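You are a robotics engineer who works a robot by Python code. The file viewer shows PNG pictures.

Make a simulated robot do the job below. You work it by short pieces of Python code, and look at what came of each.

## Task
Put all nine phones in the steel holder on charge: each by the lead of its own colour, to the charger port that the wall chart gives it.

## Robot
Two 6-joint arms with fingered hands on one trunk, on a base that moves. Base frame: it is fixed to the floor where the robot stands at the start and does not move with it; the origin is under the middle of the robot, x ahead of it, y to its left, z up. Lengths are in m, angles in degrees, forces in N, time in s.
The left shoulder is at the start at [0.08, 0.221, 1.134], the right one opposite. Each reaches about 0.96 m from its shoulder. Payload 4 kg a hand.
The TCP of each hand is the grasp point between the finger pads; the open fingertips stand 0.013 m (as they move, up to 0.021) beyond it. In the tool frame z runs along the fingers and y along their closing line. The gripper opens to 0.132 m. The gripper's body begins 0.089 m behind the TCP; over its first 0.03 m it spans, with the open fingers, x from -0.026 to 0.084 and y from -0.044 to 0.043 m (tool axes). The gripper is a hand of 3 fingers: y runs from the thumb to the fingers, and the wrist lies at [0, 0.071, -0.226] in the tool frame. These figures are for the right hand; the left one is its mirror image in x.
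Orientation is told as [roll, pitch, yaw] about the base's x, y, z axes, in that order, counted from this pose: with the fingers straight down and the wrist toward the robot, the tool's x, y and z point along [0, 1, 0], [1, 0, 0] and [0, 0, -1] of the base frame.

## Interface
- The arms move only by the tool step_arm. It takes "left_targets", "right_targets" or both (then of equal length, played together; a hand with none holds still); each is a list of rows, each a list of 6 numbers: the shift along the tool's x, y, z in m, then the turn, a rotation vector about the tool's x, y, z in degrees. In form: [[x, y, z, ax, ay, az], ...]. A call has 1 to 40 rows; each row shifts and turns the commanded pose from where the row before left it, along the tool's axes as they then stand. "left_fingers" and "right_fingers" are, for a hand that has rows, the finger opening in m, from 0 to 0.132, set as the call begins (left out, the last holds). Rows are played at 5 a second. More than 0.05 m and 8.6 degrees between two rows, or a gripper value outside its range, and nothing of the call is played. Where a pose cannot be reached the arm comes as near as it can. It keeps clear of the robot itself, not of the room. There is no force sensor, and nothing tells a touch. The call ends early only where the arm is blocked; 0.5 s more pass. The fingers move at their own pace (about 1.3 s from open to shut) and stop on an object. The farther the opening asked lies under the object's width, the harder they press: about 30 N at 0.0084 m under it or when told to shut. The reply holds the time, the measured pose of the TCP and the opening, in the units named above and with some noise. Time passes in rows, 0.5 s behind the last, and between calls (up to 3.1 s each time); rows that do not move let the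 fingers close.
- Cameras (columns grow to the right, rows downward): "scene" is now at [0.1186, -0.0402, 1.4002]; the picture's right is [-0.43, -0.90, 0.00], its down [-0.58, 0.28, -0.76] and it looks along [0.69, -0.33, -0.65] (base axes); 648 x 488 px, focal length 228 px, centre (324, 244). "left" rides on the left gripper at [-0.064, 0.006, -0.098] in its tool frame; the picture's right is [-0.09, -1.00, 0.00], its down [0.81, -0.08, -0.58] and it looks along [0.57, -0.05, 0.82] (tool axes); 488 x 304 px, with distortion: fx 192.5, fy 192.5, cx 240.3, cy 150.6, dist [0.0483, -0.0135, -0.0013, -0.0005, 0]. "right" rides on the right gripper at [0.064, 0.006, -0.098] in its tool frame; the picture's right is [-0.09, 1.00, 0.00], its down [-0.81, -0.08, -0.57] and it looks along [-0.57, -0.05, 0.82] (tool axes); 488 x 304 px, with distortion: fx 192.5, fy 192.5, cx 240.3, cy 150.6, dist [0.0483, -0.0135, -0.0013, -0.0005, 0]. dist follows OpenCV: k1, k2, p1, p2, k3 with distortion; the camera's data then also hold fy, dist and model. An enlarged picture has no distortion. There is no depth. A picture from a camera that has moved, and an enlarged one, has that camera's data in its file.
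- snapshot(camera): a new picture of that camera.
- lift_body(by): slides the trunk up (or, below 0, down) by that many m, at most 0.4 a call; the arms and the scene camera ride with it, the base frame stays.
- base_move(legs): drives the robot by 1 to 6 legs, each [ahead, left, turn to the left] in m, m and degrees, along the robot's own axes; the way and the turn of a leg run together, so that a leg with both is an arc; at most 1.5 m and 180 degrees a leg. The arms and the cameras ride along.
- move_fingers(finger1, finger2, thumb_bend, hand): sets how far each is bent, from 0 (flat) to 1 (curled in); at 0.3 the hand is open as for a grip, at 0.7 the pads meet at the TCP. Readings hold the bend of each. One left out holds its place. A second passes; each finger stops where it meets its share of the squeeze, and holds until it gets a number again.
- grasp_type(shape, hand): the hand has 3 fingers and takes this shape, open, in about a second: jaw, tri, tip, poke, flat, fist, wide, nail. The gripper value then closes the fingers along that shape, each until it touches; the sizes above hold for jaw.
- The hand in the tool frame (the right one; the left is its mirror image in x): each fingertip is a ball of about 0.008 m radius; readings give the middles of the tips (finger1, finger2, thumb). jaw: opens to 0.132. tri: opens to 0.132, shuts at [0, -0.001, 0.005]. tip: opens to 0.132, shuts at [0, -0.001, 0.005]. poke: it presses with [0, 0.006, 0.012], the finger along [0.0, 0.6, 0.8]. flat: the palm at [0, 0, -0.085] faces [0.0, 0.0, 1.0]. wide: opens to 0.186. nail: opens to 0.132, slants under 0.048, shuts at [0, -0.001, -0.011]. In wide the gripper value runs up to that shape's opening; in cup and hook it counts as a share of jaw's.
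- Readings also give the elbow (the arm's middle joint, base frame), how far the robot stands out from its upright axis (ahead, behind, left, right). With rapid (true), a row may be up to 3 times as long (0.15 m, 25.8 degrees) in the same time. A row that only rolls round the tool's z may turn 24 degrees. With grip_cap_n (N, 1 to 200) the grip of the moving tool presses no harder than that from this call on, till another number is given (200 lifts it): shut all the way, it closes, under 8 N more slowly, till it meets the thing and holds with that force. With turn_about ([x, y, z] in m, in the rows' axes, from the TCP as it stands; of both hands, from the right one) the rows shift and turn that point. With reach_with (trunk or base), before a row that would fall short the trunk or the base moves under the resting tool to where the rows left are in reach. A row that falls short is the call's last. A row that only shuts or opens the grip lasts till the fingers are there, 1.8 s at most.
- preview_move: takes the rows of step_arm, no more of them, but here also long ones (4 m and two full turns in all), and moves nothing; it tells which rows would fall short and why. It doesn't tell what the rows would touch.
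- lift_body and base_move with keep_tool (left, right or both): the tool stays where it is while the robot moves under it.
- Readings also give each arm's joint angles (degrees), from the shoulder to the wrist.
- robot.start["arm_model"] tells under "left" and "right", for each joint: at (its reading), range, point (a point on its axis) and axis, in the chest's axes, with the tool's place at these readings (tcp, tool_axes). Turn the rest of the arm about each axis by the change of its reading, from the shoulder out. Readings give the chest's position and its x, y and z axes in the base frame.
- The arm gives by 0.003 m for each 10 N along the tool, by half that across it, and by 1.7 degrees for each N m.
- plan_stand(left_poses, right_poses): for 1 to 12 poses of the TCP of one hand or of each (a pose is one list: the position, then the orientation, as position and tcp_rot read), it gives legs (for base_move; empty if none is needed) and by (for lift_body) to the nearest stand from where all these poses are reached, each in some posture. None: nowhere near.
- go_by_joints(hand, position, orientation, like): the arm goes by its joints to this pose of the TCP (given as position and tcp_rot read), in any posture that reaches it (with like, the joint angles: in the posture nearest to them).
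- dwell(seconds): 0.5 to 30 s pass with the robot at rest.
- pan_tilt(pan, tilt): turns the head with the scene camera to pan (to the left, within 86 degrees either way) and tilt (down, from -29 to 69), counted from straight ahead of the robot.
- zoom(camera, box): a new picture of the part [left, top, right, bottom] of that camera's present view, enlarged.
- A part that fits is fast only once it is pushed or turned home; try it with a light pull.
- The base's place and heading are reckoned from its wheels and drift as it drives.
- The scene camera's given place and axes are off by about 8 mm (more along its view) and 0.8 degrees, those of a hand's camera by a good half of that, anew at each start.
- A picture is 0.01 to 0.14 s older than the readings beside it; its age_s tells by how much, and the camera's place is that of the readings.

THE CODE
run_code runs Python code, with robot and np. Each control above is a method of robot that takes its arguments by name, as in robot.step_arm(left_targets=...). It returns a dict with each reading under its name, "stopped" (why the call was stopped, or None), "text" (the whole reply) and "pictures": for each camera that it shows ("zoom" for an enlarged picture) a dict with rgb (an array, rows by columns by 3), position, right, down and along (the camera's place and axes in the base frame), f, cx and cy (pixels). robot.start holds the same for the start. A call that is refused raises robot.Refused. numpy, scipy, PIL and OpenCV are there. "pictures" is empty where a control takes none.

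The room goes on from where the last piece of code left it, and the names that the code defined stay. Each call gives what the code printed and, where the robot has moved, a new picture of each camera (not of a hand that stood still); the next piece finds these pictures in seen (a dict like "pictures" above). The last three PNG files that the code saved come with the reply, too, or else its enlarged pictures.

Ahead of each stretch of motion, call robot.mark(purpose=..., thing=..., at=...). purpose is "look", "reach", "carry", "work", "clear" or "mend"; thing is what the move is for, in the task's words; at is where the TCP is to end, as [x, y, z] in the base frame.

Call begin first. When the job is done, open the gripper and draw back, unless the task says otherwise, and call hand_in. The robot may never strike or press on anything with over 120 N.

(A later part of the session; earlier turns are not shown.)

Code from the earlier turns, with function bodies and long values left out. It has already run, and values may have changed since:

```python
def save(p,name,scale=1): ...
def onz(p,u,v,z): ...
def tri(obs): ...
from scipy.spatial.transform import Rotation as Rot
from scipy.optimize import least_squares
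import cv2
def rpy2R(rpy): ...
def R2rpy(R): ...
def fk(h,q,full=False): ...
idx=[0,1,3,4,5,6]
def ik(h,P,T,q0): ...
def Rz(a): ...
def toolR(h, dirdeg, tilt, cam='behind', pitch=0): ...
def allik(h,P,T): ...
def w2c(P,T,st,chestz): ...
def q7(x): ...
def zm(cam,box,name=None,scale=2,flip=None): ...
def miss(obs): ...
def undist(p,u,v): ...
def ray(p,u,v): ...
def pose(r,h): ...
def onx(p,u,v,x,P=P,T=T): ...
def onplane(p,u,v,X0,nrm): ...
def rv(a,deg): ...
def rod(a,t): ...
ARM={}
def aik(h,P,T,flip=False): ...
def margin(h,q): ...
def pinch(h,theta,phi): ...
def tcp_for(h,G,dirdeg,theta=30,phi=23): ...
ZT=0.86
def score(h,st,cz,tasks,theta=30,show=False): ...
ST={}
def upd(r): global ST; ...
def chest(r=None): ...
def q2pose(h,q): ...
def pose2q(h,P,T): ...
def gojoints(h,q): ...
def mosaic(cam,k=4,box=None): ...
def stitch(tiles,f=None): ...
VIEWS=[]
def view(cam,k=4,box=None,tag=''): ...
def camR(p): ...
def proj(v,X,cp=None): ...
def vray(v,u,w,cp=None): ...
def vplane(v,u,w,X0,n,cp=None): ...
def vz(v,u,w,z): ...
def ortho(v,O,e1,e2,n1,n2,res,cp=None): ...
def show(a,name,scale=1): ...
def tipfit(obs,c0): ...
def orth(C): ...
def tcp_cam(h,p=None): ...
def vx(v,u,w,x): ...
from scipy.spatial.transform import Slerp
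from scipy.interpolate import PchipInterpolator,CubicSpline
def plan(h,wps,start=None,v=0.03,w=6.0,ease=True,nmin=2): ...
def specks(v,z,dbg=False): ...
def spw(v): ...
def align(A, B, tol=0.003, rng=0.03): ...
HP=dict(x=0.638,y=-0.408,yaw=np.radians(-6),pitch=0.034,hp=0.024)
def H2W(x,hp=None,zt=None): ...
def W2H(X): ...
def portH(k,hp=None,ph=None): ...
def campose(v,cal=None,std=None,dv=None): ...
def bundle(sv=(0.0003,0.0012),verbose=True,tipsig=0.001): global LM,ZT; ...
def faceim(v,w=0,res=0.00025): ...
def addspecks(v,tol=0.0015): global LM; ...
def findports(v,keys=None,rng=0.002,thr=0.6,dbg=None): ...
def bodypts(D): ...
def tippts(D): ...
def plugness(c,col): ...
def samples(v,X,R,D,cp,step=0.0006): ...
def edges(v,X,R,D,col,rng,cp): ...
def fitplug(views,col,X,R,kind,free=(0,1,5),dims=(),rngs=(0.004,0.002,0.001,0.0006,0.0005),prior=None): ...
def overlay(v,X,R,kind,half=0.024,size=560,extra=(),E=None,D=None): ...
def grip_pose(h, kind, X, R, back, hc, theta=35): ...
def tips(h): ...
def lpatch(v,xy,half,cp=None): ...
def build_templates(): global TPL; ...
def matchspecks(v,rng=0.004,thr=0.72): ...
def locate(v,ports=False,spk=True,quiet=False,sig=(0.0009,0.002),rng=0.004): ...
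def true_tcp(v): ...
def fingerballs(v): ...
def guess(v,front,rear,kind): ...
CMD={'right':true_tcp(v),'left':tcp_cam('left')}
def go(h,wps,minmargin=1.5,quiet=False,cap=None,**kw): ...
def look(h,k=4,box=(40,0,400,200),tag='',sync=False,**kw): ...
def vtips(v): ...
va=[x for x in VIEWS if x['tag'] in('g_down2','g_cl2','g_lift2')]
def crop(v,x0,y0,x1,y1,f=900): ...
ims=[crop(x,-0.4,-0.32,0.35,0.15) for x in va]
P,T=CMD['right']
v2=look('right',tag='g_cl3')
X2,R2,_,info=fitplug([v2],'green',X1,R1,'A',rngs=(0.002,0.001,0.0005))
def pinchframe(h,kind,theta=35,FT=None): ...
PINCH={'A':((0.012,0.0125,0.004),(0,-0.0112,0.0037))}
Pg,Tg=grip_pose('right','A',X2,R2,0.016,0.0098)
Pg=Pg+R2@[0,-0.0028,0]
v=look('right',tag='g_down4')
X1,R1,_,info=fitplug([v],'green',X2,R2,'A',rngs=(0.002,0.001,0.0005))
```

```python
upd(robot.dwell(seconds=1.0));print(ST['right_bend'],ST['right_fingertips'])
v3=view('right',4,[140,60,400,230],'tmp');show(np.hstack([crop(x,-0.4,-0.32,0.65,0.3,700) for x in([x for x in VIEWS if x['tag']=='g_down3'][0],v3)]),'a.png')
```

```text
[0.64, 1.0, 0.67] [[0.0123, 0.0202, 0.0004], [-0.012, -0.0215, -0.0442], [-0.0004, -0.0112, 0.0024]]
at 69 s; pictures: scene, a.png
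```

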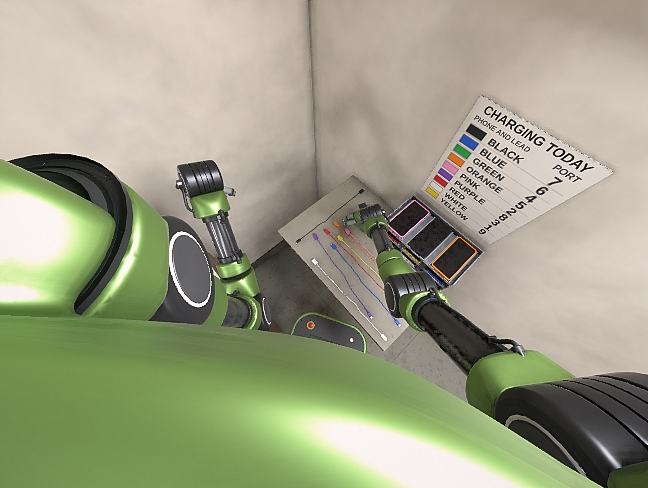

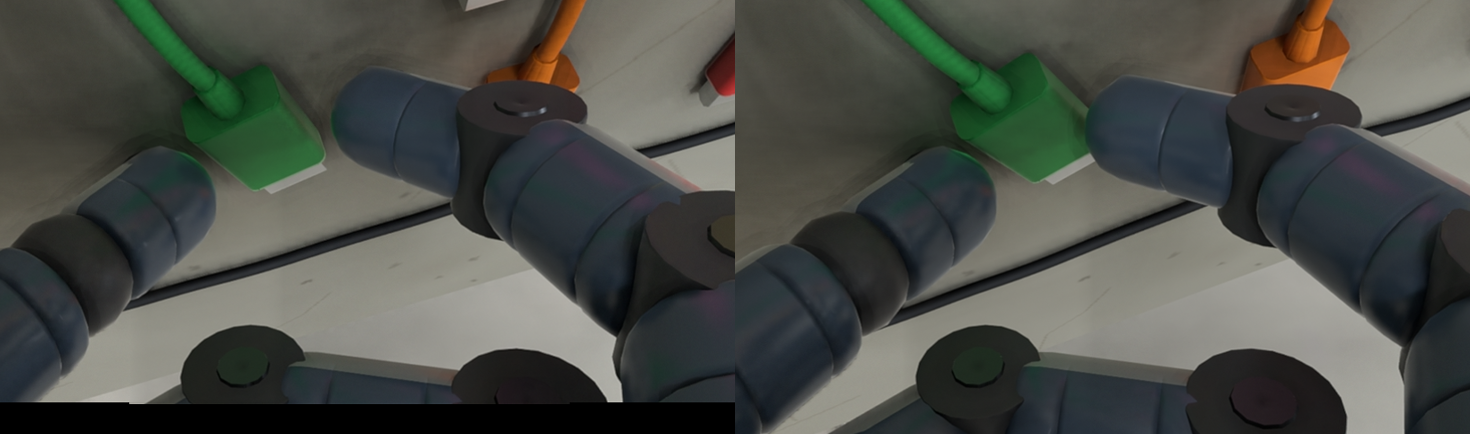

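```python
P,T=CMD['right']
go('right',[(P+R1@[0,0.0028,0]+[0,0,-0.0006],T)],nmin=1)
upd(robot.move_fingers(finger1=0.66,hand='right'));print(ST['right_bend'],ST['right_fingertips'])
v=look('right',tag='g_down5');X2,R2,_,info=fitplug([v],'green',X1,R1,'A',rngs=(0.002,0.001,0.0005))
print((X2-X1)*1000,ST['right_fingertips'],(vtips(v)[:,2]-ZT)*1000,((vtips(v)-X2)@R2*1000).round(1))
show(crop(v,-0.4,-0.32,0.65,0.2),'a.png')
```

```text
right 1 rows; margin 19 reading-cmd mm [2.2 0.3 0.3] deg [ 0.11  0.06 -0.  ] chest 1.5601 t 69.9
[0.66, 1.0, 0.67] [[0.0116, 0.0142, 0.0049], [-0.012, -0.0215, -0.0442], [-0.0004, -0.0112, 0.0024]]
locate g_down5 7 [] med 0.04 dv [-0.72 -0.81 -1.12] [ 0.    0.12 -0.07] sd [0.19 0.13 0.12]
   true-cmd mm [1.38 0.27 1.07] [0.24 0.09 0.21]
[0.138  0.1993 0.    ] [[0.0116, 0.0142, 0.0049], [-0.012, -0.0215, -0.0442], [-0.0004, -0.0112, 0.0024]] [10.2719 52.7475 11.4962] [[-13.2  12.4   6.1]
 [-37.8 -30.5  48.6]
 [-15.6 -15.7   7.3]]
at 71 s; pictures: scene, right, a.png
```

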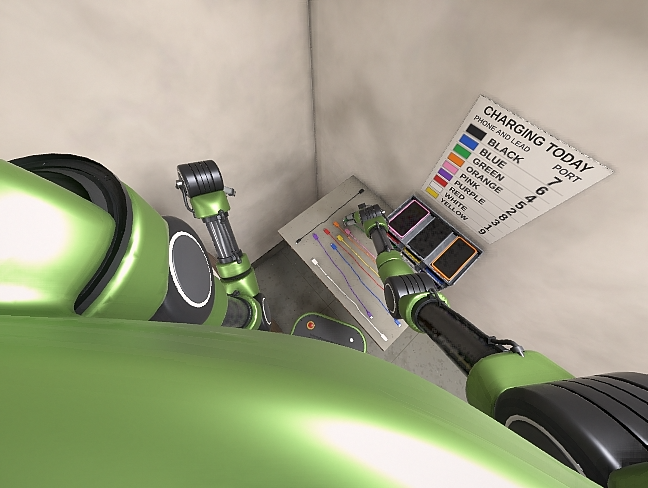

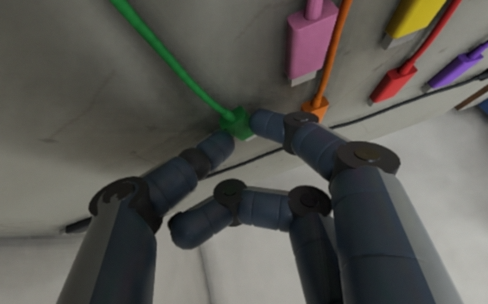

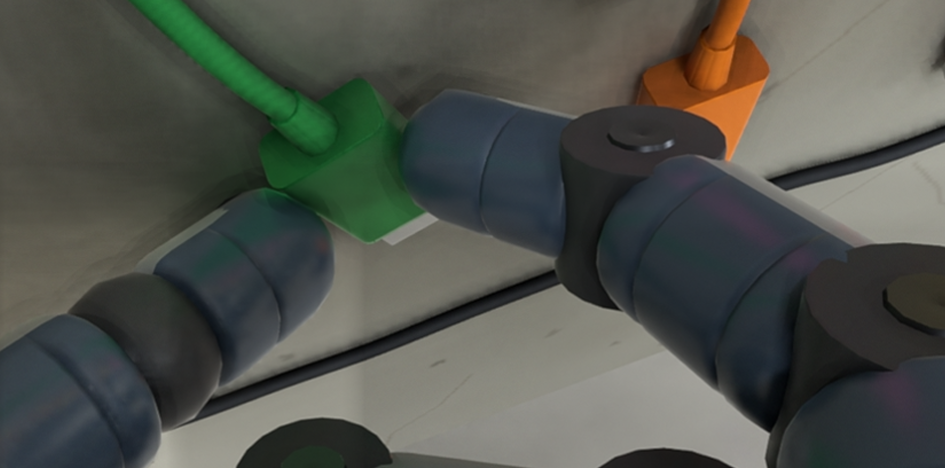

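```python
upd(robot.move_fingers(finger1=0.74,hand='right'));print(ST['right_bend'],ST['right_fingertips'])
v=look('right',tag='g_cl5');X3,R3,_,info=fitplug([v],'green',X2,R2,'A',rngs=(0.003,0.002,0.001,0.0005))
print((X3-X2)*1000,(vtips(v)[:,2]-ZT)*1000,((vtips(v)-X3)@R3*1000).round(1),Rot.from_matrix(R2.T@R3).as_rotvec(degrees=True))
robot.mark(purpose='carry',thing='green lead, wide plug, to port 4',at=H2W([0.033,0.02,0.035]).tolist())
P,T=CMD['right']
go('right',[(P+[0,0,0.016],T)],v=0.005,nmin=3)
print(ST['right_bend'],ST['right_fingertips'],ST['right_gripper_width'])
v2=look('right',tag='g_lift5')
show(np.hstack([crop(x,-0.4,-0.32,0.35,0.15) for x in(v,v2)]),'a.png')
```

```text
[0.67, 1.0, 0.67] [[0.0118, 0.0132, 0.0052], [-0.012, -0.0215, -0.0442], [-0.0004, -0.0112, 0.0024]]
locate g_cl5 6 [] med 0.07 dv [-0.68 -0.86 -1.05] [ 0.    0.12 -0.06] sd [0.26 0.14 0.15]
   true-cmd mm [1.41 0.66 1.25] [0.33 0.12 0.18]
[ 0.0254 -0.8841  0.    ] [ 9.8591 52.887  11.6568] [[-13.4  12.7   5.7]
 [-37.3 -29.5  48.7]
 [-15.2 -14.6   7.5]] [ 0.      0.     -0.3821]
right 6 rows; margin 20 reading-cmd mm [ 1.6  1.5 -0.7] deg [0.22 0.14 0.03] chest 1.5601 t 73.9
[0.71, 1.0, 0.67] [[0.0116, 0.0076, 0.0021], [-0.012, -0.0215, -0.0442], [0.0, -0.0118, 0.0029]] 0.007
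locate g_lift5 9 [] med 0.1 dv [-0.65  0.37 -1.9 ] [ 0.03  0.14 -0.01] sd [0.17 0.14 0.07]
   true-cmd mm [ 1.32  0.88 -0.67] [0.23 0.14 0.11]
at 74 s; pictures: scene, right, a.png
```

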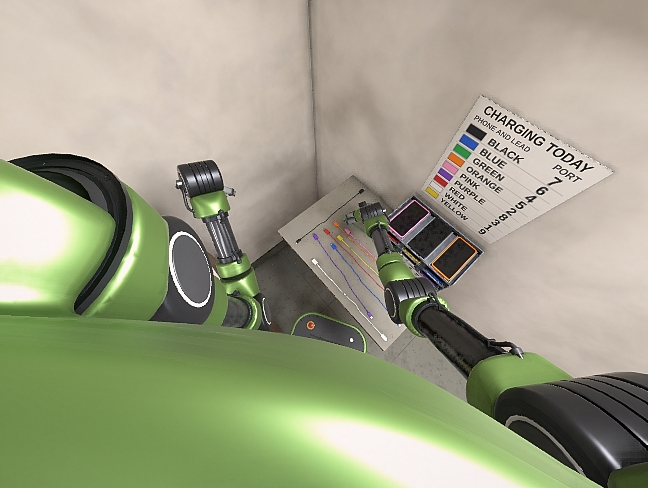

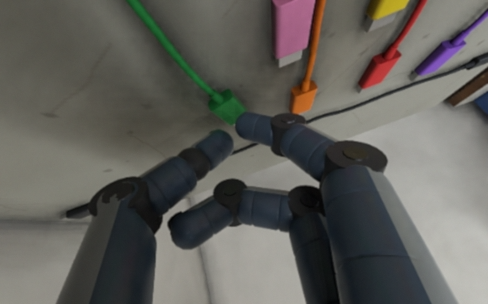

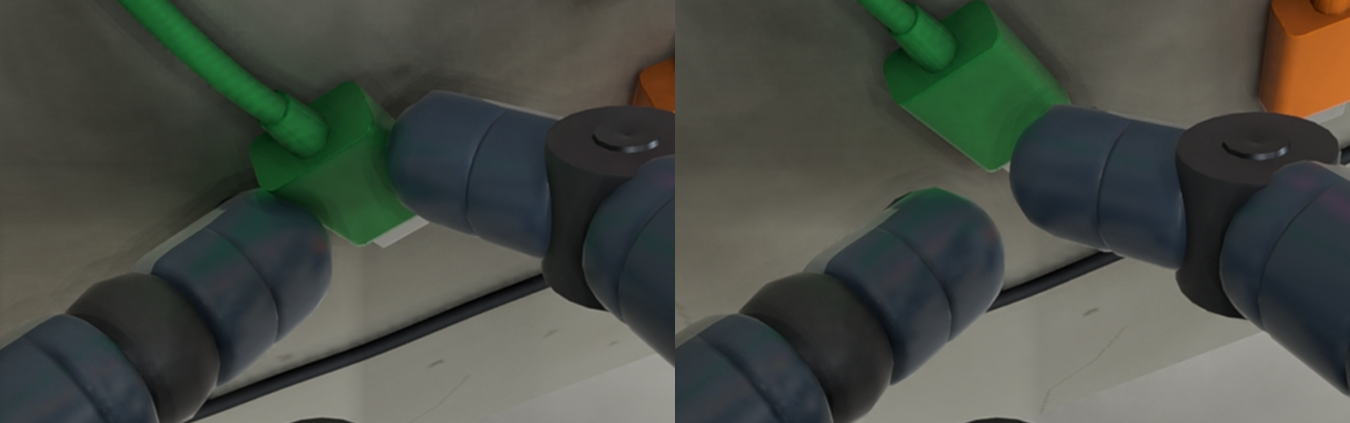

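```python
robot.mark(purpose='mend',thing='green lead, wide plug: pinch it again',at=[0.945,-0.42,0.877])
CMD['right']=true_tcp(v2)
X1,R1,_,info=fitplug([v2],'green',X3,R3,'A');print((X1-X3)*1000,info,Rot.from_matrix(R3.T@R1).as_rotvec(degrees=True))
upd(robot.move_fingers(finger1=0.645,thumb_bend=0.652,hand='right'));print(ST['right_bend'],ST['right_fingertips'])
```

```text
[ 0.1694 -1.728   0.    ] {'n': 83, 'tot': 86, 'inl': 76, 'med': 0.069} [ 0.     0.    -0.753]
[0.64, 1.0, 0.65] [[0.0128, 0.017, 0.0049], [-0.012, -0.0215, -0.0442], [0.0005, -0.0167, 0.0044]]
at 75 s; pictures: scene, right
```

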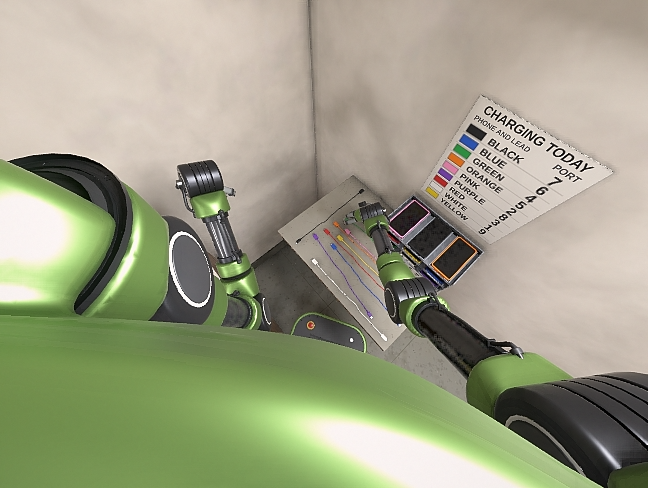

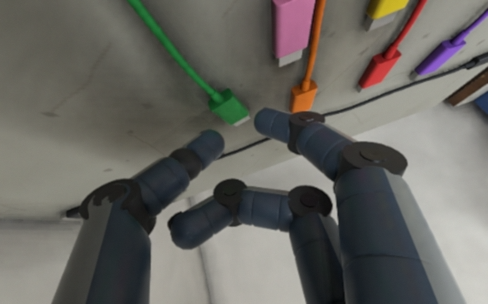

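```python
PINCH['A']=((0.012,0.0115,0.0036),(0,-0.0118,0.0038))
Pg,Tg=grip_pose('right','A',X1,R1,0.016,0.0080)
go('right',[(Pg+[0,0,0.008],Tg),(Pg,Tg)],v=0.006,cap=18)
v=look('right',tag='g_down6');X2,R2,_,info=fitplug([v],'green',X1,R1,'A',rngs=(0.002,0.001,0.0005))
print((X2-X1)*1000,ST['right_fingertips'],(vtips(v)[:,2]-ZT)*1000,((vtips(v)-X2)@R2*1000).round(1))
upd(robot.move_fingers(finger1=0.76,thumb_bend=0.76,hand='right'));print(ST['right_bend'],ST['right_fingertips'])
upd(robot.dwell(seconds=0.5));print(ST['right_bend'],ST['right_fingertips'])
v2=look('right',tag='g_cl6');X3,R3,_,info=fitplug([v2],'green',X2,R2,'A',rngs=(0.003,0.002,0.001,0.0005))
print((X3-X2)*1000,(vtips(v2)[:,2]-ZT)*1000,((vtips(v2)-X3)@R3*1000).round(1),Rot.from_matrix(R2.T@R3).as_rotvec(degrees=True))
show(np.hstack([crop(x,-0.4,-0.32,0.35,0.15) for x in(v,v2)]),'a.png')
```

```text
right 5 rows; margin 20 reading-cmd mm [-0.5 -2.2  4.5] deg [-0.44 -0.16  0.01] chest 1.5604 t 76.3
locate g_down6 7 [] med 0.07 dv [-1.74  1.22 -0.19] [-0.11  0.14 -0.02] sd [0.17 0.15 0.1 ]
   true-cmd mm [-0.4  -2.23  3.95] [-0.36 -0.12  0.05]
[-0.4328 -0.2666  0.    ] [[0.0121, 0.0186, 0.0051], [-0.012, -0.0215, -0.0442], [0.0007, -0.016, 0.0039]] [12.3504 55.0705 10.5196] [[-13.1  17.4   8.2]
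 [-38.6 -28.9  50.9]
 [-18.2 -18.7   6.4]]
[0.7, 1.0, 0.69] [[0.0115, 0.0109, 0.0022], [-0.012, -0.0215, -0.0442], [-0.0002, -0.0079, 0.0036]]
[0.7, 1.0, 0.69] [[0.0115, 0.0109, 0.0022], [-0.012, -0.0215, -0.0442], [-0.0002, -0.0079, 0.0036]]
locate g_cl6 4 [] med 0.03 dv [-0.35 -0.21 -0.1 ] [-0.01  0.16 -0.09] sd [0.25 0.14 0.09]
   true-cmd mm [ 0.31 -2.64  3.87] [-0.21 -0.13  0.13]
[ 0.4599 -2.6265  0.    ] [13.0511 54.9094 13.1641] [[-16.9  11.8   8.9]
 [-37.  -28.1  50.8]
 [-13.7 -10.1   9. ]] [ 0.      0.     -1.7683]
at 78 s; pictures: scene, right, a.png
```

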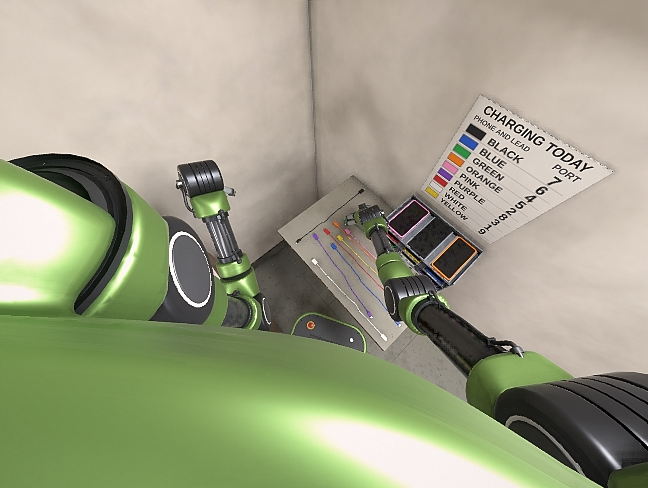

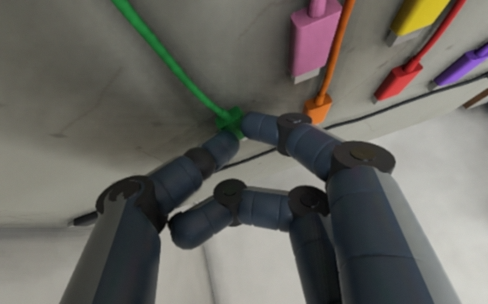

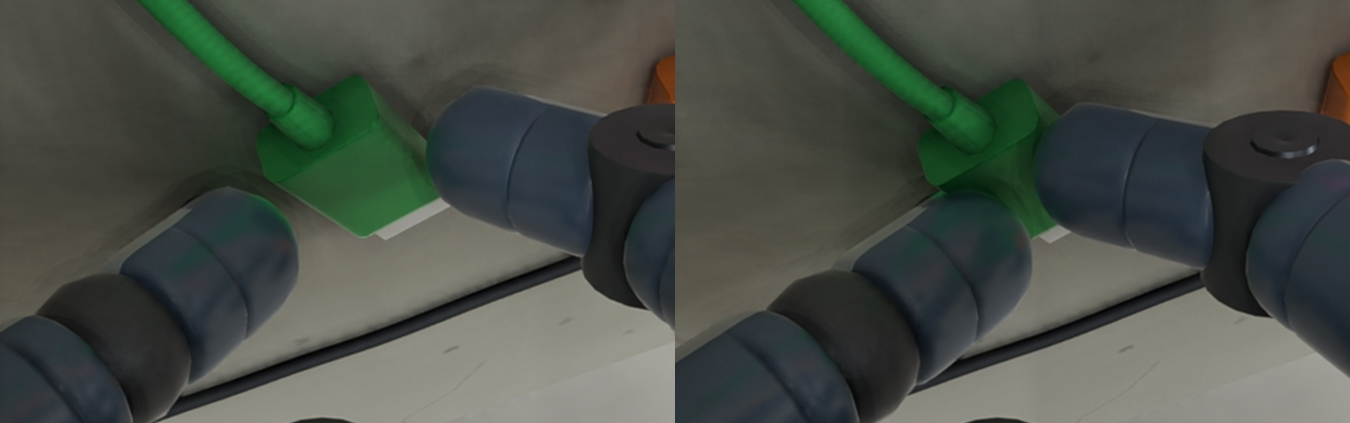

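```python
upd(robot.move_fingers(finger1=0.6,thumb_bend=0.6,hand='right'));print(ST['right_bend'],ST['right_fingertips'])
print('robot in holder frame',W2H([ST['robot x, y, heading'][0],ST['robot x, y, heading'][1],ZT]),ST['robot x, y, heading'][2]-np.degrees(HP['yaw']))
def nailR(yaw):  # tool y heading
    y=np.array([np.cos(np.radians(yaw)),np.sin(np.radians(yaw)),0]);z=np.array([0,0,-1.]);return np.array([np.cross(y,z),y,z]).T
PINCH['A']=((0.012,0.0085,0.0030),(0,-0.0170,0.0040));PINCH['C']=((0.012,0.010,0.004),(0,-0.0110,0.0040))
def Rx(a):return rv([1,0,0],a)
def Ry(a):return rv([0,1,0],a)
def pin(h,kind,G,Rp,theta,lean=0):
    B,g=pinchframe(h,kind,theta);T=Rp@Rx(lean*(1 if h=='left' else -1))@B.T;return np.array(G)-T@g,T
def best(h,st,P,Ts,czs=(1.35,1.4,1.45,1.5,1.56)):
    b=(-999,)
    for cz in czs:
        for i,T in enumerate(Ts):
            q=aik(h,*w2c(P[i] if isinstance(P,list) else P,T,st,cz));m=margin(h,q)
            if m>b[0]:b=(m,cz,i,q)
    return b
def tasks_():
    t=[]
    for nm,(u,w,d) in dict(gA=(0.31,0.03,15),pA=(0.26,0.055,0),oA=(0.325,0.07,0),bC=(0.377,0.25,90),wC=(-0.134,0.262,0),puC=(-0.045,0.245,-15),blC=(-0.132,0.187,0),rC=(-0.068,0.124,0),yC=(-0.131,0.093,0)).items():
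        t.append((nm,'right',np.array([u,w,ZT]),[nailR(d+90)]+([nailR(d-90)] if w>0.15 else [])))
    for u in(0.132,0,-0.132):
        P,T=pin('left','A',[u,0.02,ZT+0.03],Rz(-90),30,8);t.append(('ins%.2f'%u,'left',P,[T]))
    for u in(0.104,-0.104):
      for hh in(0.08,0.172):
        P,T=pin('left','C',[u,0.03,ZT+hh],Rz(-90),40);t.append(('ph%.2f %.2f'%(u,hh),'left',P,[T]))
    P,T=pin('left','A',[0.0,0.12,ZT+0.05],Rz(90)@Ry(90),30,8);t.append(('catch','left',P,[T]))
    for u in(-0.13,0.15):
      for dr,hh in((50,-0.015),(85,-0.07)):
        P,T=pin('left','C',[u,0.325,ZT+hh],Rz(90)@Ry(dr),40);t.append(('edge%.2f %d'%(u,dr),'left',P,[T]))
    return t
TT=tasks_()
for st in((-0.07,0.51,-60),(-0.08,0.6,-70),(-0.08,0.66,-80),(-0.05,0.68,-90)):
    print(st)
    for nm,h,P,Ts in TT:
        b=best(h,st,P,Ts);print('  ',nm,round(b[0]),b[1:3],None if b[-1] is None else b[-1][idx].round(0))
```

```text
[0.61, 1.0, 0.6] [[0.0118, 0.0245, 0.0009], [-0.012, -0.0215, -0.0442], [0.0, -0.0229, 0.0025]]
robot in holder frame [-0.0777  0.4991  0.    ] -59.86910135795121
(-0.07, 0.51, -60)
   gA 41 (1.4, 0) [ -36.   29.   66.  -32.  -70. -125.]
   pA 39 (1.45, 0) [ -37.   23.   68.  -38.  -76. -108.]
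   oA 35 (1.4, 0) [ -41.   32.   61.  -38.  -80. -107.]
   bC 5 (1.5, 0) [-51.  27.  53.   9. -40. 167.]
   wC 25 (1.56, 0) [-62. -41. 108. -42. -74. -74.]
   puC 29 (1.56, 0) [-55. -26. 102. -40. -86. -73.]
   blC 29 (1.56, 0) [ -21.  -37.  107.  -41.  -50. -108.]
   rC 42 (1.56, 0) [ -18.  -24.  101.  -37.  -53. -115.]
   yC 35 (1.56, 0) [   2.  -27.  102.  -27.  -42. -137.]
   ins0.13 31 (1.56, 0) [-46.  17.  59. -47. -84. -30.]
   ins0.00 16 (1.5, 0) [-60.  24.  59. -44. -99. -25.]
   ins-0.13 10 (1.45, 0) [ -71.   39.   41.  -40. -105.  -16.]
   ph0.10 0.08 31 (1.56, 0) [-46.   6.  82. -38. -84. -29.]
   ph0.10 0.17 19 (1.56, 0) [-46.   6.  97. -38. -96. -38.]
   ph-0.10 0.08 23 (1.56, 0) [-69.  24.  57. -36. -92.  -7.]
   ph-0.10 0.17 10 (1.56, 0) [ -69.   22.   76.  -38. -105.  -17.]
   catch 48 (1.5, 0) [-45. -18.  90. 104. -32.  17.]
   edge-0.13 50 -3 (1.35, 0) [-88. -15. 126.  -5. -65. 175.]
   edge-0.13 85 -4 (1.35, 0) [-111.  -22.  107.  -69.  -46. -142.]
   edge0.15 50 36 (1.56, 0) [-12. -30. 100.  50. -62.  77.]
   edge0.15 85 39 (1.56, 0) [ 24. -27.  68.  78. -76.   2.]
(-0.08, 0.6, -70)
   gA 11 (1.35, 0) [ -38.   50.   36.  -31.  -59. -128.]
   pA 32 (1.35, 0) [ -38.   39.   57.  -35.  -75. -119.]
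   oA 5 (1.35, 0) [ -42.   54.   30.  -38.  -68. -108.]
   bC 17 (1.4, 0) [-51.  37.  52.  16. -52. 155.]
   wC 37 (1.56, 0) [ -27.  -29.  104.  -37.  -51. -115.]
   puC 43 (1.56, 0) [-40. -15.  94. -41. -72. -94.]
   blC 40 (1.56, 0) [ -14.  -21.   98.  -30.  -47. -132.]
   rC 43 (1.56, 0) [ -17.   -8.   87.  -30.  -50. -129.]
   yC 27 (1.56, 0) [  -4.   -9.   88.  -22.  -44. -145.]
   ins0.13 27 (1.5, 0) [-34.  22.  61. -46. -88. -37.]
   ins0.00 19 (1.5, 0) [-47.  33.  44. -44. -93. -23.]
   ins-0.13 10 (1.4, 0) [ -58.   46.   37.  -42. -105.  -20.]
   ph0.10 0.08 35 (1.56, 0) [-34.  14.  72. -38. -80. -29.]
   ph0.10 0.17 22 (1.56, 0) [-34.  13.  88. -37. -93. -39.]
   ph-0.10 0.08 19 (1.5, 0) [-55.  28.  60. -37. -96. -14.]
   ph-0.10 0.17 15 (1.56, 0) [ -55.   28.   66.  -38. -100.  -18.]
   catch 55 (1.5, 0) [-31. -11.  85. 100. -36.  21.]
   edge-0.13 50 8 (1.56, 0) [-69. -10.  85.   3. -30. 164.]
   edge-0.13 85 17 (1.35, 0) [ -90.  -21.  107.  -64.  -36. -150.]
   edge0.15 50 43 (1.56, 0) [ -5. -23.  96.  49. -62.  81.]
   edge0.15 85 41 (1.56, 0) [ 13. -23.  66.  92. -62.   6.]
(-0.08, 0.66, -80)
   gA -99 (1.35, 0) None
   pA -99 (1.35, 0) None
   oA -99 (1.35, 0) None
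   bC 8 (1.35, 0) [-54.  52.  33.  22. -50. 145.]
   wC 42 (1.56, 0) [ -25.  -17.   95.  -30.  -48. -130.]
   puC 50 (1.56, 0) [ -38.   -4.   84.  -39.  -65. -104.]
   blC 32 (1.56, 0) [ -18.   -7.   87.  -25.  -46. -140.]
   rC 38 (1.56, 0) [ -22.    7.   72.  -28.  -46. -134.]
   yC 25 (1.56, 0) [ -12.    6.   72.  -21.  -42. -147.]
   ins0.13 29 (1.5, 0) [-23.  26.  55. -47. -86. -36.]
   ins0.00 17 (1.45, 0) [-36.  33.  52. -45. -98. -30.]
   ins-0.13 6 (1.35, 0) [ -47.   48.   43.  -44. -109.  -26.]
   ph0.10 0.08 36 (1.56, 0) [-23.  17.  67. -38. -79. -29.]
   ph0.10 0.17 24 (1.56, 0) [-23.  16.  84. -37. -91. -39.]
   ph-0.10 0.08 22 (1.5, 0) [-44.  31.  55. -37. -93. -14.]
   ph-0.10 0.17 17 (1.56, 0) [-44.  31.  62. -37. -98. -18.]
   catch 57 (1.5, 0) [-19.  -9.  82.  99. -37.  21.]
   edge-0.13 50 14 (1.56, 0) [-56.  -8.  84.   7. -30. 158.]
   edge-0.13 85 32 (1.4, 0) [ -75.  -18.   96.  -74.  -29. -139.]
   edge0.15 50 45 (1.56, 0) [  5. -21.  95.  48. -62.  82.]
   edge0.15 85 40 (1.56, 0) [ 19. -20.  65.  94. -60.   7.]
(-0.05, 0.68, -90)
   gA -99 (1.35, 0) None
   pA -99 (1.35, 0) None
   oA -99 (1.35, 0) None
   bC -99 (1.35, 0) None
   wC 31 (1.56, 0) [ -27.  -11.   90.  -24.  -45. -141.]
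   puC 53 (1.56, 0) [ -40.    1.   78.  -38.  -60. -111.]
   blC 25 (1.56, 0) [ -22.    0.   79.  -21.  -43. -147.]
   rC 33 (1.56, 0) [ -27.   14.   61.  -26.  -42. -139.]
   yC 21 (1.56, 0) [ -18.   15.   60.  -19.  -38. -151.]
   ins0.13 26 (1.5, 0) [-16.  23.  60. -46. -89. -36.]
   ins0.00 15 (1.5, 0) [-29.  35.  40. -44. -93. -21.]
   ins-0.13 5 (1.4, 0) [ -39.   50.   30.  -41. -103.  -17.]
   ph0.10 0.08 34 (1.56, 0) [-16.  15.  71. -38. -81. -28.]
   ph0.10 0.17 21 (1.56, 0) [-16.  14.  87. -37. -94. -37.]
   ph-0.10 0.08 20 (1.5, 0) [-36.  30.  57. -37. -95. -12.]
   ph-0.10 0.17 15 (1.56, 0) [ -36.   30.   63.  -37. -100.  -16.]
   catch 55 (1.5, 0) [-14. -11.  84. 102. -33.  20.]
   edge-0.13 50 4 (1.56, 0) [-51.  -8.  84.   0. -30. 168.]
   edge-0.13 85 36 (1.45, 0) [ -71.  -14.   84.  -87.  -33. -121.]
   edge0.15 50 42 (1.56, 0) [ 11. -24.  97.  48. -58.  84.]
   edge0.15 85 41 (1.56, 0) [ 24. -23.  66.  99. -57.   5.]
at 79 s; pictures: scene, right
```

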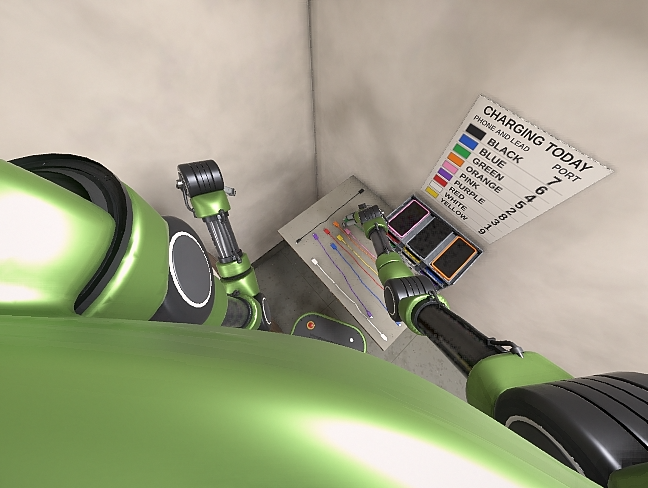

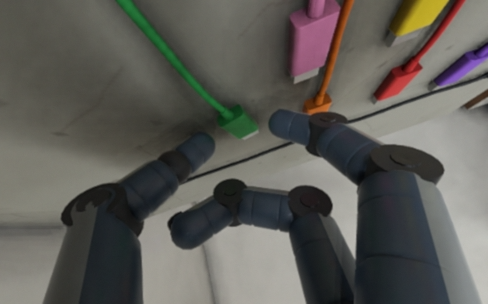

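```python
def here():  # stand in holder frame
    x,y,hd=ST['robot x, y, heading'];p=W2H([x,y,ZT]);return (p[0],p[1],hd-np.degrees(HP['yaw']))
def HR(): return Rz(np.degrees(HP['yaw']))
def hw(P,T):  # holder-frame pose (z = height over table) -> world
    return H2W(P),HR()@T
def asif(P,T,st):  # holder pose seen from stand st -> world pose with the same place relative to the present robot
    s0=here();Q=Rz(s0[2]-st[2]);Pn=Q@(np.array(P)-[st[0],st[1],0])+[s0[0],s0[1],0];return hw(Pn,Q@T)
def preview(h,wps):
    rows,mg,qs=plan(h,wps,start=CMD[h],v=0.045,w=8,ease=False)
    if len(rows)>40: rows=rows[:40];print('cut')
    r=robot.preview_move(**{h+'_targets':rows.tolist()});return r['text'],min(mg)
for st in((-0.078,0.5,-60),(-0.08,0.58,-62)):
    print(st,preview('left',[asif([0.25,0.2,0.2],nailR(150),st),asif([-0.134,0.262,0.1],nailR(90),st),asif([-0.134,0.262,0],nailR(90),st)]))
```

```text
(-0.078, 0.5, -60) ('left hand would fall short: row 16, 17, 18, 19, 20, 21, 22 (row 16: the arm would meet the other arm; short by 0.006 m and 1.0 degrees; another posture of the arm reaches the last pose; with reach_with the robot looks for a place from which the rows are in reach)\nleft fingertips at the last pose, as now bent (base frame): [[0.545, -0.149, 0.907], [0.526, -0.1, 0.858], [0.533, -0.152, 0.859]]', np.float64(12.190191928053537))
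(-0.08, 0.58, -62) ('left hand would fall short: row 14, 15, 16, 17, 18, 19, 20, 21, 22, 23, 24, 25 (row 14: the arm would meet the other arm; short by 0.005 m and 1.0 degrees; another posture of the arm reaches the last pose; with reach_with the robot looks for a place from which the rows are in reach)\nleft fingertips at the last pose, as now bent (base frame): [[0.551, -0.231, 0.907], [0.53, -0.183, 0.858], [0.539, -0.235, 0.859]]', np.float64(13.138570764097295))
at 79 s; pictures: scene
```

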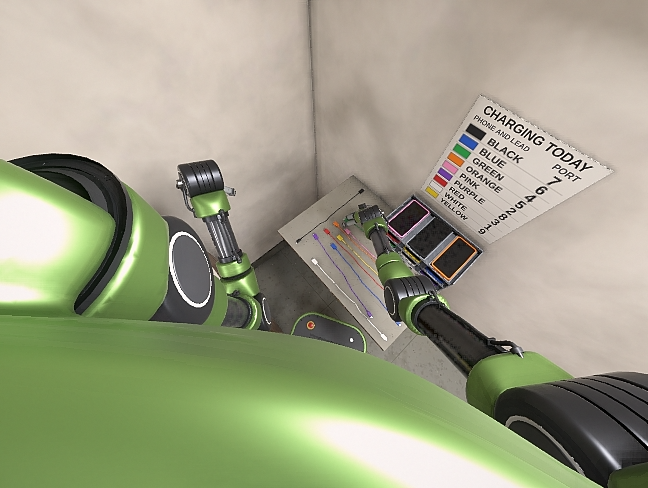

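```python
def plan2(L,R_,delay=(0,0),**kw):
    out={}
    for h,w,d in(('left',L,delay[0]),('right',R_,delay[1])):
        if w: out[h]=[w,d,len(plan(h,w,start=CMD[h],**kw)[0])]
    n=max(d+k for w,d,k in out.values());res={}
    for h,(w,d,k) in out.items():
        rows,mg,qs=plan(h,w,start=CMD[h],**dict(kw,nmin=n-d if kw.get('stretch',True) else k))
        rows=np.vstack([np.zeros((d,6)),rows,np.zeros((max(0,n-d-len(rows)),6))]);res[h]=(rows,mg,qs)
    n=max(len(a[0]) for a in res.values())
    return {h:(np.vstack([a[0],np.zeros((n-len(a[0]),6))]),a[1],a[2]) for h,a in res.items()}
def jumps(qs):
    q=[a for a in qs if a is not None];return np.abs(np.diff(np.array(q),axis=0)).max() if len(q)>1 else 0
def prev2(L,R_,**kw):
    p=plan2(L,R_,**kw)
    for h in p: print(' ',h,len(p[h][0]),'margin',round(min(p[h][1])),'jump',round(jumps(p[h][2])),'end q',None if p[h][2][-1] is None else p[h][2][-1][idx].round(0))
    r=robot.preview_move(**{h+'_targets':p[h][0][:40].tolist() for h in p});print('  ',[l[:330] for l in r['text'].split('\n') if 'fingertips' not in l])
    return p
def go2(L,R_,minmargin=1.5,cap=None,ex=None,check=True,**kw):
    p=plan2(L,R_,**kw);ex=dict(ex or {})
    if cap: ex['grip_cap_n']=cap
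    for h in p:
        if min(p[h][1])<minmargin or jumps(p[h][2])>45: print(h,np.round(p[h][1]),jumps(p[h][2]));raise RuntimeError('joint margin')
    n=len(next(iter(p.values()))[0])
    for i in range(0,n,40):
        a={h+'_targets':p[h][0][i:i+40].tolist() for h in p}
        if check:
            t=robot.preview_move(**a)['text']
            if 'fall short' in t: print(t);raise RuntimeError('preview')
        upd(robot.step_arm(**a,**ex))
        if ST['stopped']:
            print('STOPPED',ST['stopped'])
            for h in p: CMD[h]=pose(ST,h)
            raise RuntimeError('stopped')
    for h,w in(('left',L),('right',R_)):
        if w:
            CMD[h]=(np.array(w[-1][0],float),w[-1][1]);P,T=pose(ST,h)
            print(h,n,'rows; margin',round(min(p[h][1])),'reading-cmd',((P-CMD[h][0])*1000).round(1),np.degrees(Rot.from_matrix(T@CMD[h][1].T).as_rotvec()).round(2),'chest',ST['chest position'][2],'t',ST['t'])
PINCH['A']=((0.012,0.012,0.0045),(0,-0.0120,0.0037))
def pinH(h,kind,G,Rp,theta=35,lean=0): return pin(h,kind,G,Rp,theta,lean)
for st in((-0.078,0.5,-60),(-0.08,0.56,-62)):
    print(st)
    Rw=[(CMD['right'][0]+[0,0,0.1],CMD['right'][1]),asif(*pinH('right','A',[0.0,0.17,0.22],Rz(0)),st),asif(*pinH('right','A',[-0.46,0.10,0.16],Rz(-20)),st)]
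    for yaw in(90,-90):
        Lw=[asif([0.25,0.22,0.2],nailR(150 if yaw>0 else 230),st),asif([-0.134,0.262,0.08],nailR(yaw),st),asif([-0.134,0.262,0],nailR(yaw),st)]
        prev2(Lw,Rw,delay=(8,0),v=0.045,w=8)
```

```text
(-0.078, 0.5, -60)
  left 35 margin 12 jump 8 end q [ -84.   -2.   81.  -37.  -59. -112.]
  right 35 margin -7 jump 358 end q [ 96.  -6. 110.  33. -88. 175.]
   ["right hand would fall short: row 22, 23, 24, 25, 26, 27, 28, 29, 30, 31, 32, 33, 34, 35 (row 22: the arm would meet the robot's body; short by 0.027 m and 1.0 degrees; another posture of the arm reaches the last pose; with reach_with the robot looks for a place from which the rows are in reach)"]
  left 33 margin -30 jump 17 end q [ -69.   15.   60.   25. -107.   40.]
  right 33 margin -8 jump 358 end q [ 96.  -6. 110.  33. -88. 175.]
   ['left hand would fall short: row 14, 15, 16, 17, 18, 19, 20, 21, 22, 23, 24, 25, 26, 27 (row 14: joint 5 at its end (1 is at the shoulder); short by 0.007 m and 1.0 degrees; another posture of the arm reaches the last pose; with reach_with the robot looks for a place from which the rows are in reach)', "right hand would fall short: row 20, 21, 22, 23, 24, 25, 26, 27, 28, 29, 30, 31, 32, 33 (row 20: the arm would meet the robot's body; short by 0.009 m and 0.0 degrees; another posture of the arm reaches the last pose; with reach_with the robot looks for a place from which the rows are in reach)"]
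(-0.08, 0.56, -62)
  left 35 margin 12 jump 7 end q [ -76.    4.   75.  -36.  -55. -118.]
  right 35 margin -5 jump 9 end q [  84.   -3.  106.   30.  -83. -177.]
   ["right hand would fall short: row 21, 22, 23, 24, 25, 26, 27, 28, 29, 30, 31, 32, 33, 34, 35 (row 21: the arm would meet the robot's body; short by 0.015 m and 1.0 degrees; another posture of the arm reaches the last pose; with reach_with the robot looks for a place from which the rows are in reach)"]
  left 34 margin -28 jump 15 end q [ -63.   24.   47.   23. -104.   34.]
  right 34 margin -5 jump 9 end q [  84.   -3.  106.   30.  -83. -177.]
   ['left hand would fall short: row 15, 16, 17, 18, 19, 20, 21, 22, 23, 24, 25, 26, 27, 29 (row 15: joint 5 at its end (1 is at the shoulder); short by 0.038 m and 3.0 degrees; no clear posture reaches the last pose from here; it does with the base 0.1 m ahead and 0.0 to the left; it does with the tool turned by [-15.0, 1.0, 0.0] de', "right hand would fall short: row 20, 21, 22, 23, 24, 25, 26, 27, 28, 29, 30, 31, 32, 33, 34 (row 20: the arm would meet the robot's body; short by 0.005 m and 0.0 degrees; another posture of the arm reaches the last pose; with reach_with the robot looks for a place from which the rows are in reach)"]
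at 79 s; pictures: scene
```

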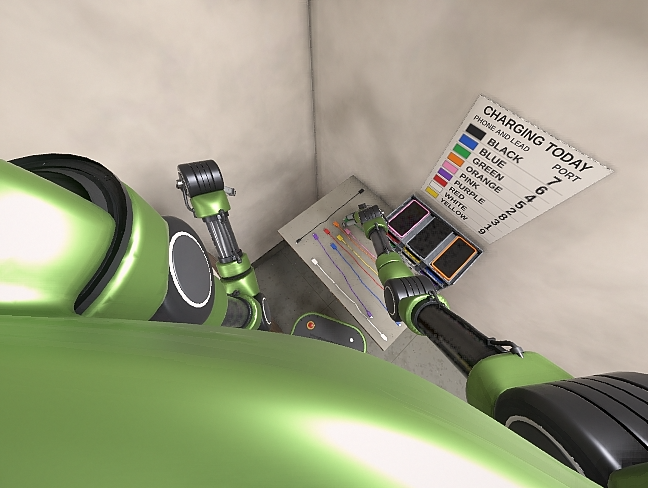

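```python
def nailP(X,tipdeg,pitch=0):  # left hand, plug centre X (holder frame), tip heading, tip raised by pitch
    T=Rz(tipdeg)@Ry(-pitch)@np.diag([1.,-1,-1]);return np.array(X,float)-T@[0,0,-0.006],T
def hangA(X,side,theta=35):  # right hand on a hanging plug, coming from heading 'side'
    return pinH('right','A',X,Rz(side)@Ry(90),theta)
def chain(h,wps,show_=True):
    st=hw(*wps[0]);rows,mg,qs=plan(h,[hw(*w) for w in wps[1:]],start=st,v=0.04,w=7,ease=False)
    print(h,len(rows),'margin',round(min(mg)),'jump',round(jumps(qs)))
    if show_:
        for w in wps:
            q=pose2q(h,*hw(*w));
            if q is None: print('   none');continue
            c,C=chest();pts=fk(h,q,True)[2];print('   ',q[idx].round(0),'elbow',W2H(c+C@pts[3]).round(2),'wrist',W2H(c+C@pts[5]).round(2))
HG=np.array([0.27,0.16])
chain('left',[nailP([-0.134,0.262,0.003],180),nailP([-0.11,0.22,0.15],190,25),nailP([-0.03,0.17,0.36],225,65),nailP([0.12,0.14,0.46],275,90),nailP([*HG,0.47],315,90)])
chain('left',[nailP([*HG,0.47],315,90),nailP([0.38,0.16,0.33],345,55),nailP([0.43,0.2,0.2],20,20),nailP([0.42,0.24,0.1],45,0),nailP([0.38,0.32,0.0],60,-10)])
chain('left',[nailP([0.38,0.32,0.0],60,-10),nailP([0.25,0.32,0.0],60,-10),nailP([0.12,0.32,0.0],60,-10)])
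def midR(s,G,side=135):
    a=Rz(side)@Ry(90);b=Rz(-90);return pinH('right','A',G,Rz(side+s*(270-side))@Ry(90*(1-s)))
chain('right',[hangA([*HG,0.05],135),midR(0.33,[0.24,0.14,0.06]),midR(0.66,[0.18,0.11,0.05]),pinH('right','A',[0.132,0.05,0.03],Rz(-90))])
```

```text
left 26 margin 5 jump 10
    [ -84.   -2.   80.  -38.  -58. -112.] elbow [0.13 0.53 0.32] wrist [-0.13  0.33  0.22]
    [ -68.  -12.  112.  -18.  -57. -119.] elbow [0.18 0.58 0.33] wrist [-0.03  0.31  0.35]
    [-57. -25. 139. -32. -50. -77.] elbow [0.21 0.65 0.34] wrist [0.06 0.36 0.45]
    [-63. -20. 138. -84. -79. -28.] elbow [0.21 0.62 0.34] wrist [0.03 0.35 0.46]
    [ -48.   -9.  130.  -97. -101.  -32.] elbow [0.16 0.56 0.32] wrist [0.07 0.27 0.47]
left 22 margin -25 jump 9
    [ -48.   -9.  130.  -97. -101.  -32.] elbow [0.16 0.56 0.32] wrist [0.07 0.27 0.47]
    [ -25.    7.  110.  -75. -123.  -41.] elbow [0.16 0.46 0.33] wrist [0.19 0.14 0.46]
    [  -2.   18.   87.  -33. -140.  -19.] elbow [0.23 0.41 0.36] wrist [0.38 0.11 0.41]
    [  11.   14.   77.    3. -132.    4.] elbow [0.24 0.45 0.35] wrist [0.47 0.19 0.32]
    [  23.    2.   75.   13. -116.    5.] elbow [0.2  0.51 0.33] wrist [0.46 0.32 0.22]
left 7 margin -1 jump 9
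    [  23.    2.   75.   13. -116.    5.] elbow [0.2  0.51 0.33] wrist [0.46 0.32 0.22]
    [   8.  -12.   90.   23. -112.   21.] elbow [0.13 0.58 0.33] wrist [0.33 0.32 0.22]
    [-19. -20.  96.  35. -98.  43.] elbow [0.14 0.63 0.34] wrist [0.2  0.32 0.22]
right 23 margin 2 jump 35
    [ -50.   -3.   70. -174.  -12.  -54.] elbow [-0.21  0.32  0.32] wrist [0.08 0.27 0.15]
    [-25.   5.  78.  55. -76.  63.] elbow [-0.17  0.28  0.33] wrist [0.11 0.09 0.25]
    [ -28.   21.   62.   23. -112.   45.] elbow [-0.08  0.23  0.36] wrist [0.2  0.06 0.28]
    [ -37.   12.   67.  -25. -106.   14.] elbow [-0.12  0.28  0.34] wrist [0.18 0.15 0.24]
at 79 s; pictures: none, as the robot has not moved
```

```python
def fastfk(h,q):
    A=ARM[h];sg=1 if h=='left' else -1;r=np.radians(q)
    R1=rod([0,0,1],sg*r[0]);R2=R1@rod([0,-1,0],r[1]);R3=R2@rod([0,-1,0],r[3])
    E=A['S']+R2@(A['E']-A['S']);W=E+R3@(A['W']-A['E'])
    T=R3@rod([0,0,1],sg*r[4])@rod([0,-1,0],r[5])@rod([0,0,1],sg*r[6])@A['T0']
    return W-T@A['wt'],T,E,W
def plan(h,wps,start=None,v=0.03,w=6.0,ease=True,nmin=2,mode='cart',g=(0,0,0),**_):
    P0,T0=start;g=np.array(g,float)
    Ts=[T0]+[a[1] for a in wps];Ps=np.array([P0]+[np.array(a[0],float) for a in wps])+np.array([T@g for T in Ts])
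    Rs=Rot.from_matrix(np.array(Ts));ang=np.degrees((Rs[1:]*Rs[:-1].inv()).magnitude());c,C=chest()
    if mode!='cart':
        Q=[pose2q(h,p-T@g,T) for p,T in zip(Ps,Ts)]
        if any(q is None for q in Q): raise RuntimeError('unreachable waypoint %s'%[q is None for q in Q])
        Q=np.array(Q);ang=np.maximum(ang,np.abs(np.diff(Q,axis=0)).max(1)*0.8)
    seg=np.maximum(np.maximum(np.linalg.norm(np.diff(Ps,axis=0),axis=1)/v,ang/w),0.3);s=np.r_[0,np.cumsum(seg)]
    itp=lambda Y:PchipInterpolator(s,Y) if len(s)>2 else (lambda t:Y[0]+np.outer(np.asarray(t)/s[-1],Y[1]-Y[0]))
    n=max(nmin,int(np.ceil(s[-1]+(2 if ease and s[-1]>1.5 else 0))))
    while True:
        sp=np.ones(n)
        if ease and n>=3: sp=np.minimum(1,np.minimum(np.arange(n)+1,n-np.arange(n)-0.3)/3)
        t=np.clip(np.cumsum(sp)/sp.sum()*s[-1],0,s[-1]);XX=itp(Ps)(t)
        if mode=='cart': TT=Slerp(s,Rs)(t).as_matrix();PP=XX-TT@g
        else:
            PP=[];TT=[];off=np.zeros(3)
            for X,q in zip(XX,itp(Q)(t)):
                if mode=='hyb':
                    def f(a):
                        qq=q.copy();qq[[0,1,3]]+=a;P,T,_,_=fastfk(h,qq);return np.r_[(c+C@(P+T@g)-X)*1000,a*0.02]
                    off=least_squares(f,off).x;q=q.copy();q[[0,1,3]]+=off
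                P,T,_,_=fastfk(h,q);PP.append(c+C@P);TT.append(orth(C@T))
            PP[-1]=np.array(wps[-1][0],float);TT[-1]=wps[-1][1]
        rows=[];p,R=P0,T0
        for a,b in zip(PP,TT):
            rows.append(np.r_[R.T@(a-p),np.degrees(Rot.from_matrix(R.T@b).as_rotvec())]);p,R=a,b
        rows=np.array(rows);m=max(np.linalg.norm(rows[:,:3],axis=1).max()/0.048,np.linalg.norm(rows[:,3:],axis=1).max()/8.3)
        if m<1: break
        n=max(n+1,int(n*min(m,1.3)))
        if n>150: raise RuntimeError('no plan')
    qs=[pose2q(h,a,b) for a,b in zip(PP,TT)];mg=[margin(h,q) for q in qs];plan.last=(PP,TT)
    return rows,mg,qs
def chain(h,wps,show_=True,mode='hyb',every=0):
    st=hw(*wps[0]);rows,mg,qs=plan(h,[hw(*w) for w in wps[1:]],start=st,v=0.04,w=7,ease=False,mode=mode)
    print(h,len(rows),'margin',round(min(mg)),'jump',round(jumps(qs)));c,C=chest()
    L=[hw(*w) for w in wps] if not every else list(zip(*plan.last))[::every]
    if show_:
        for P,T in L:
            q=pose2q(h,P,T);_,_,E,W=fastfk(h,q);Th=HR().T@T
            print('   ',q[idx].round(0),'tcp',W2H(P).round(2),'elbow',W2H(c+C@E).round(2),'wrist',W2H(c+C@W).round(2),'x',Th[:,0].round(1),'z',Th[:,2].round(1))
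HG=np.array([0.26,0.13])
chain('left',[nailP([-0.134,0.262,0.003],180),nailP([-0.11,0.22,0.15],190,25),nailP([0.02,0.15,0.38],235,70),nailP([*HG,0.47],280,90)])
chain('left',[nailP([*HG,0.47],280,90),nailP([0.40,0.22,0.12],100,0)],every=3)
chain('left',[nailP([0.40,0.22,0.12],100,0),nailP([0.38,0.32,0.0],95,0),nailP([0.25,0.32,0.0],95,0),nailP([0.12,0.32,0.0],95,0)])
chain('right',[hangA([*HG,0.05],100),pinH('right','A',[0.132,0.06,0.04],Rz(-90))],every=3)
```

```text
left 21 margin 3 jump 8
    [ -84.   -2.   80.  -38.  -58. -112.] tcp [-0.13  0.26 -0.  ] elbow [0.13 0.53 0.32] wrist [-0.13  0.33  0.22] x [-1.  0.  0.] z [ 0.  0. -1.]
    [ -68.  -12.  112.  -18.  -57. -119.] tcp [-0.11  0.22  0.14] elbow [0.18 0.58 0.33] wrist [-0.03  0.31  0.35] x [-0.9 -0.2  0.4] z [-0.4 -0.1 -0.9]
    [-52. -26. 140. -38. -49. -68.] tcp [0.02 0.15 0.38] elbow [0.2  0.66 0.35] wrist [0.08 0.36 0.46] x [-0.2 -0.3  0.9] z [-0.5 -0.8 -0.3]
    [-31. -23. 141. -69. -56. -35.] tcp [0.26 0.12 0.47] elbow [0.16 0.65 0.34] wrist [0.15 0.33 0.47] x [ 0. -0.  1.] z [ 0.2 -1.  -0. ]
left 30 margin -2 jump 8
    [-30. -23. 141. -65. -58. -32.] tcp [0.27 0.13 0.46] elbow [0.15 0.66 0.34] wrist [0.15 0.34 0.47] x [0.1 0.  1. ] z [ 0.2 -1.  -0. ]
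    [-28. -24. 140. -55. -64. -22.] tcp [0.28 0.14 0.42] elbow [0.15 0.66 0.34] wrist [0.16 0.34 0.46] x [0.4 0.1 0.9] z [ 0.2 -1.  -0. ]
    [-26. -25. 139. -44. -70. -11.] tcp [0.29 0.15 0.39] elbow [0.15 0.66 0.34] wrist [0.17 0.34 0.45] x [0.6 0.2 0.7] z [ 0.3 -0.9 -0.1]
    [-23. -24. 137. -34. -77.  -1.] tcp [0.31 0.16 0.35] elbow [0.14 0.66 0.34] wrist [0.18 0.33 0.44] x [0.8 0.3 0.5] z [ 0.4 -0.9 -0.1]
    [-19. -22. 135. -23. -83.   9.] tcp [0.32 0.17 0.32] elbow [0.13 0.65 0.34] wrist [0.2  0.32 0.44] x [0.8 0.4 0.3] z [ 0.5 -0.8 -0.3]
    [-15. -20. 132. -13. -89.  19.] tcp [0.34 0.18 0.28] elbow [0.13 0.63 0.33] wrist [0.22 0.31 0.43] x [0.8 0.6 0.1] z [ 0.6 -0.7 -0.4]
    [ -9. -16. 129.  -2. -95.  29.] tcp [0.35 0.18 0.24] elbow [0.13 0.61 0.33] wrist [0.25 0.3  0.43] x [ 0.6  0.8 -0.1] z [ 0.6 -0.6 -0.5]
    [  -3.  -12.  123.    8. -101.   39.] tcp [0.36 0.19 0.21] elbow [0.14 0.58 0.33] wrist [0.29 0.28 0.42] x [ 0.4  0.9 -0.2] z [ 0.5 -0.4 -0.7]
    [   4.   -6.  115.   19. -107.   49.] tcp [0.38 0.2  0.17] elbow [0.15 0.54 0.32] wrist [0.34 0.27 0.4 ] x [ 0.2  1.  -0.2] z [ 0.4 -0.3 -0.9]
    [  11.    2.  102.   29. -113.   59.] tcp [0.39 0.21 0.14] elbow [0.19 0.51 0.33] wrist [0.41 0.25 0.37] x [-0.   1.  -0.1] z [ 0.2 -0.1 -1. ]
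left 13 margin -1 jump 8
    [  15.    9.   87.   36. -117.   66.] tcp [0.4  0.22 0.11] elbow [0.22 0.47 0.34] wrist [0.47 0.23 0.34] x [-0.2  1.   0. ] z [ 0.  0. -1.]
    [  23.    0.   78.   27. -108.   43.] tcp [ 0.38  0.32 -0.01] elbow [0.19 0.52 0.33] wrist [0.45 0.33 0.22] x [-0.1  1.   0. ] z [ 0.  0. -1.]
    [   7.  -14.   92.   34. -100.   57.] tcp [ 0.25  0.32 -0.01] elbow [0.12 0.59 0.33] wrist [0.32 0.33 0.22] x [-0.1  1.   0. ] z [ 0.  0. -1.]
    [-21. -22.  98.  40. -82.  78.] tcp [ 0.12  0.32 -0.01] elbow [0.14 0.64 0.34] wrist [0.19 0.33 0.22] x [-0.1  1.   0. ] z [ 0.  0. -1.]
right 28 margin 7 jump 5
    [ -60.   10.   54.  -97.  -48. -109.] tcp [0.26 0.13 0.05] elbow [-0.12  0.32  0.34] wrist [0.17 0.32 0.16] x [-0.5 -0.6  0.7] z [ 0.1 -0.8 -0.6]
    [-58.   8.  61. -89. -55. -95.] tcp [0.24 0.13 0.05] elbow [-0.13  0.32  0.34] wrist [0.17 0.31 0.18] x [-0.8 -0.6  0.4] z [ 0.1 -0.6 -0.8]
    [-55.   6.  67. -81. -61. -82.] tcp [0.23 0.12 0.05] elbow [-0.15  0.32  0.33] wrist [0.17 0.29 0.2 ] x [-0.9 -0.4  0. ] z [ 0.2 -0.5 -0.8]
    [-52.   4.  71. -73. -68. -68.] tcp [0.21 0.11 0.05] elbow [-0.16  0.31  0.33] wrist [0.16 0.27 0.21] x [-1.  -0.1 -0.2] z [ 0.3 -0.4 -0.9]
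    [-50.   3.  74. -65. -75. -54.] tcp [0.2  0.1  0.05] elbow [-0.17  0.31  0.33] wrist [0.15 0.26 0.22] x [-0.9  0.2 -0.4] z [ 0.3 -0.4 -0.9]
    [-48.   3.  76. -57. -81. -41.] tcp [0.19 0.09 0.05] elbow [-0.17  0.31  0.33] wrist [0.15 0.24 0.23] x [-0.7  0.5 -0.6] z [ 0.4 -0.4 -0.8]
    [-46.   3.  77. -49. -88. -27.] tcp [0.17 0.08 0.05] elbow [-0.17  0.31  0.33] wrist [0.15 0.23 0.23] x [-0.4  0.7 -0.6] z [ 0.4 -0.5 -0.8]
    [-44.   4.  77. -41. -95. -13.] tcp [0.16 0.07 0.05] elbow [-0.16  0.3   0.33] wrist [0.15 0.21 0.24] x [-0.1  0.8 -0.6] z [ 0.3 -0.5 -0.8]
    [ -41.    7.   75.  -33. -101.    0.] tcp [0.14 0.07 0.05] elbow [-0.15  0.3   0.33] wrist [0.17 0.19 0.25] x [ 0.2  0.8 -0.5] z [ 0.2 -0.6 -0.8]
    [ -39.   11.   70.  -25. -108.   14.] tcp [0.13 0.06 0.05] elbow [-0.12  0.28  0.34] wrist [0.19 0.16 0.25] x [ 0.4  0.7 -0.5] z [ 0.  -0.6 -0.8]
at 79 s; pictures: none, as the robot has not moved
```

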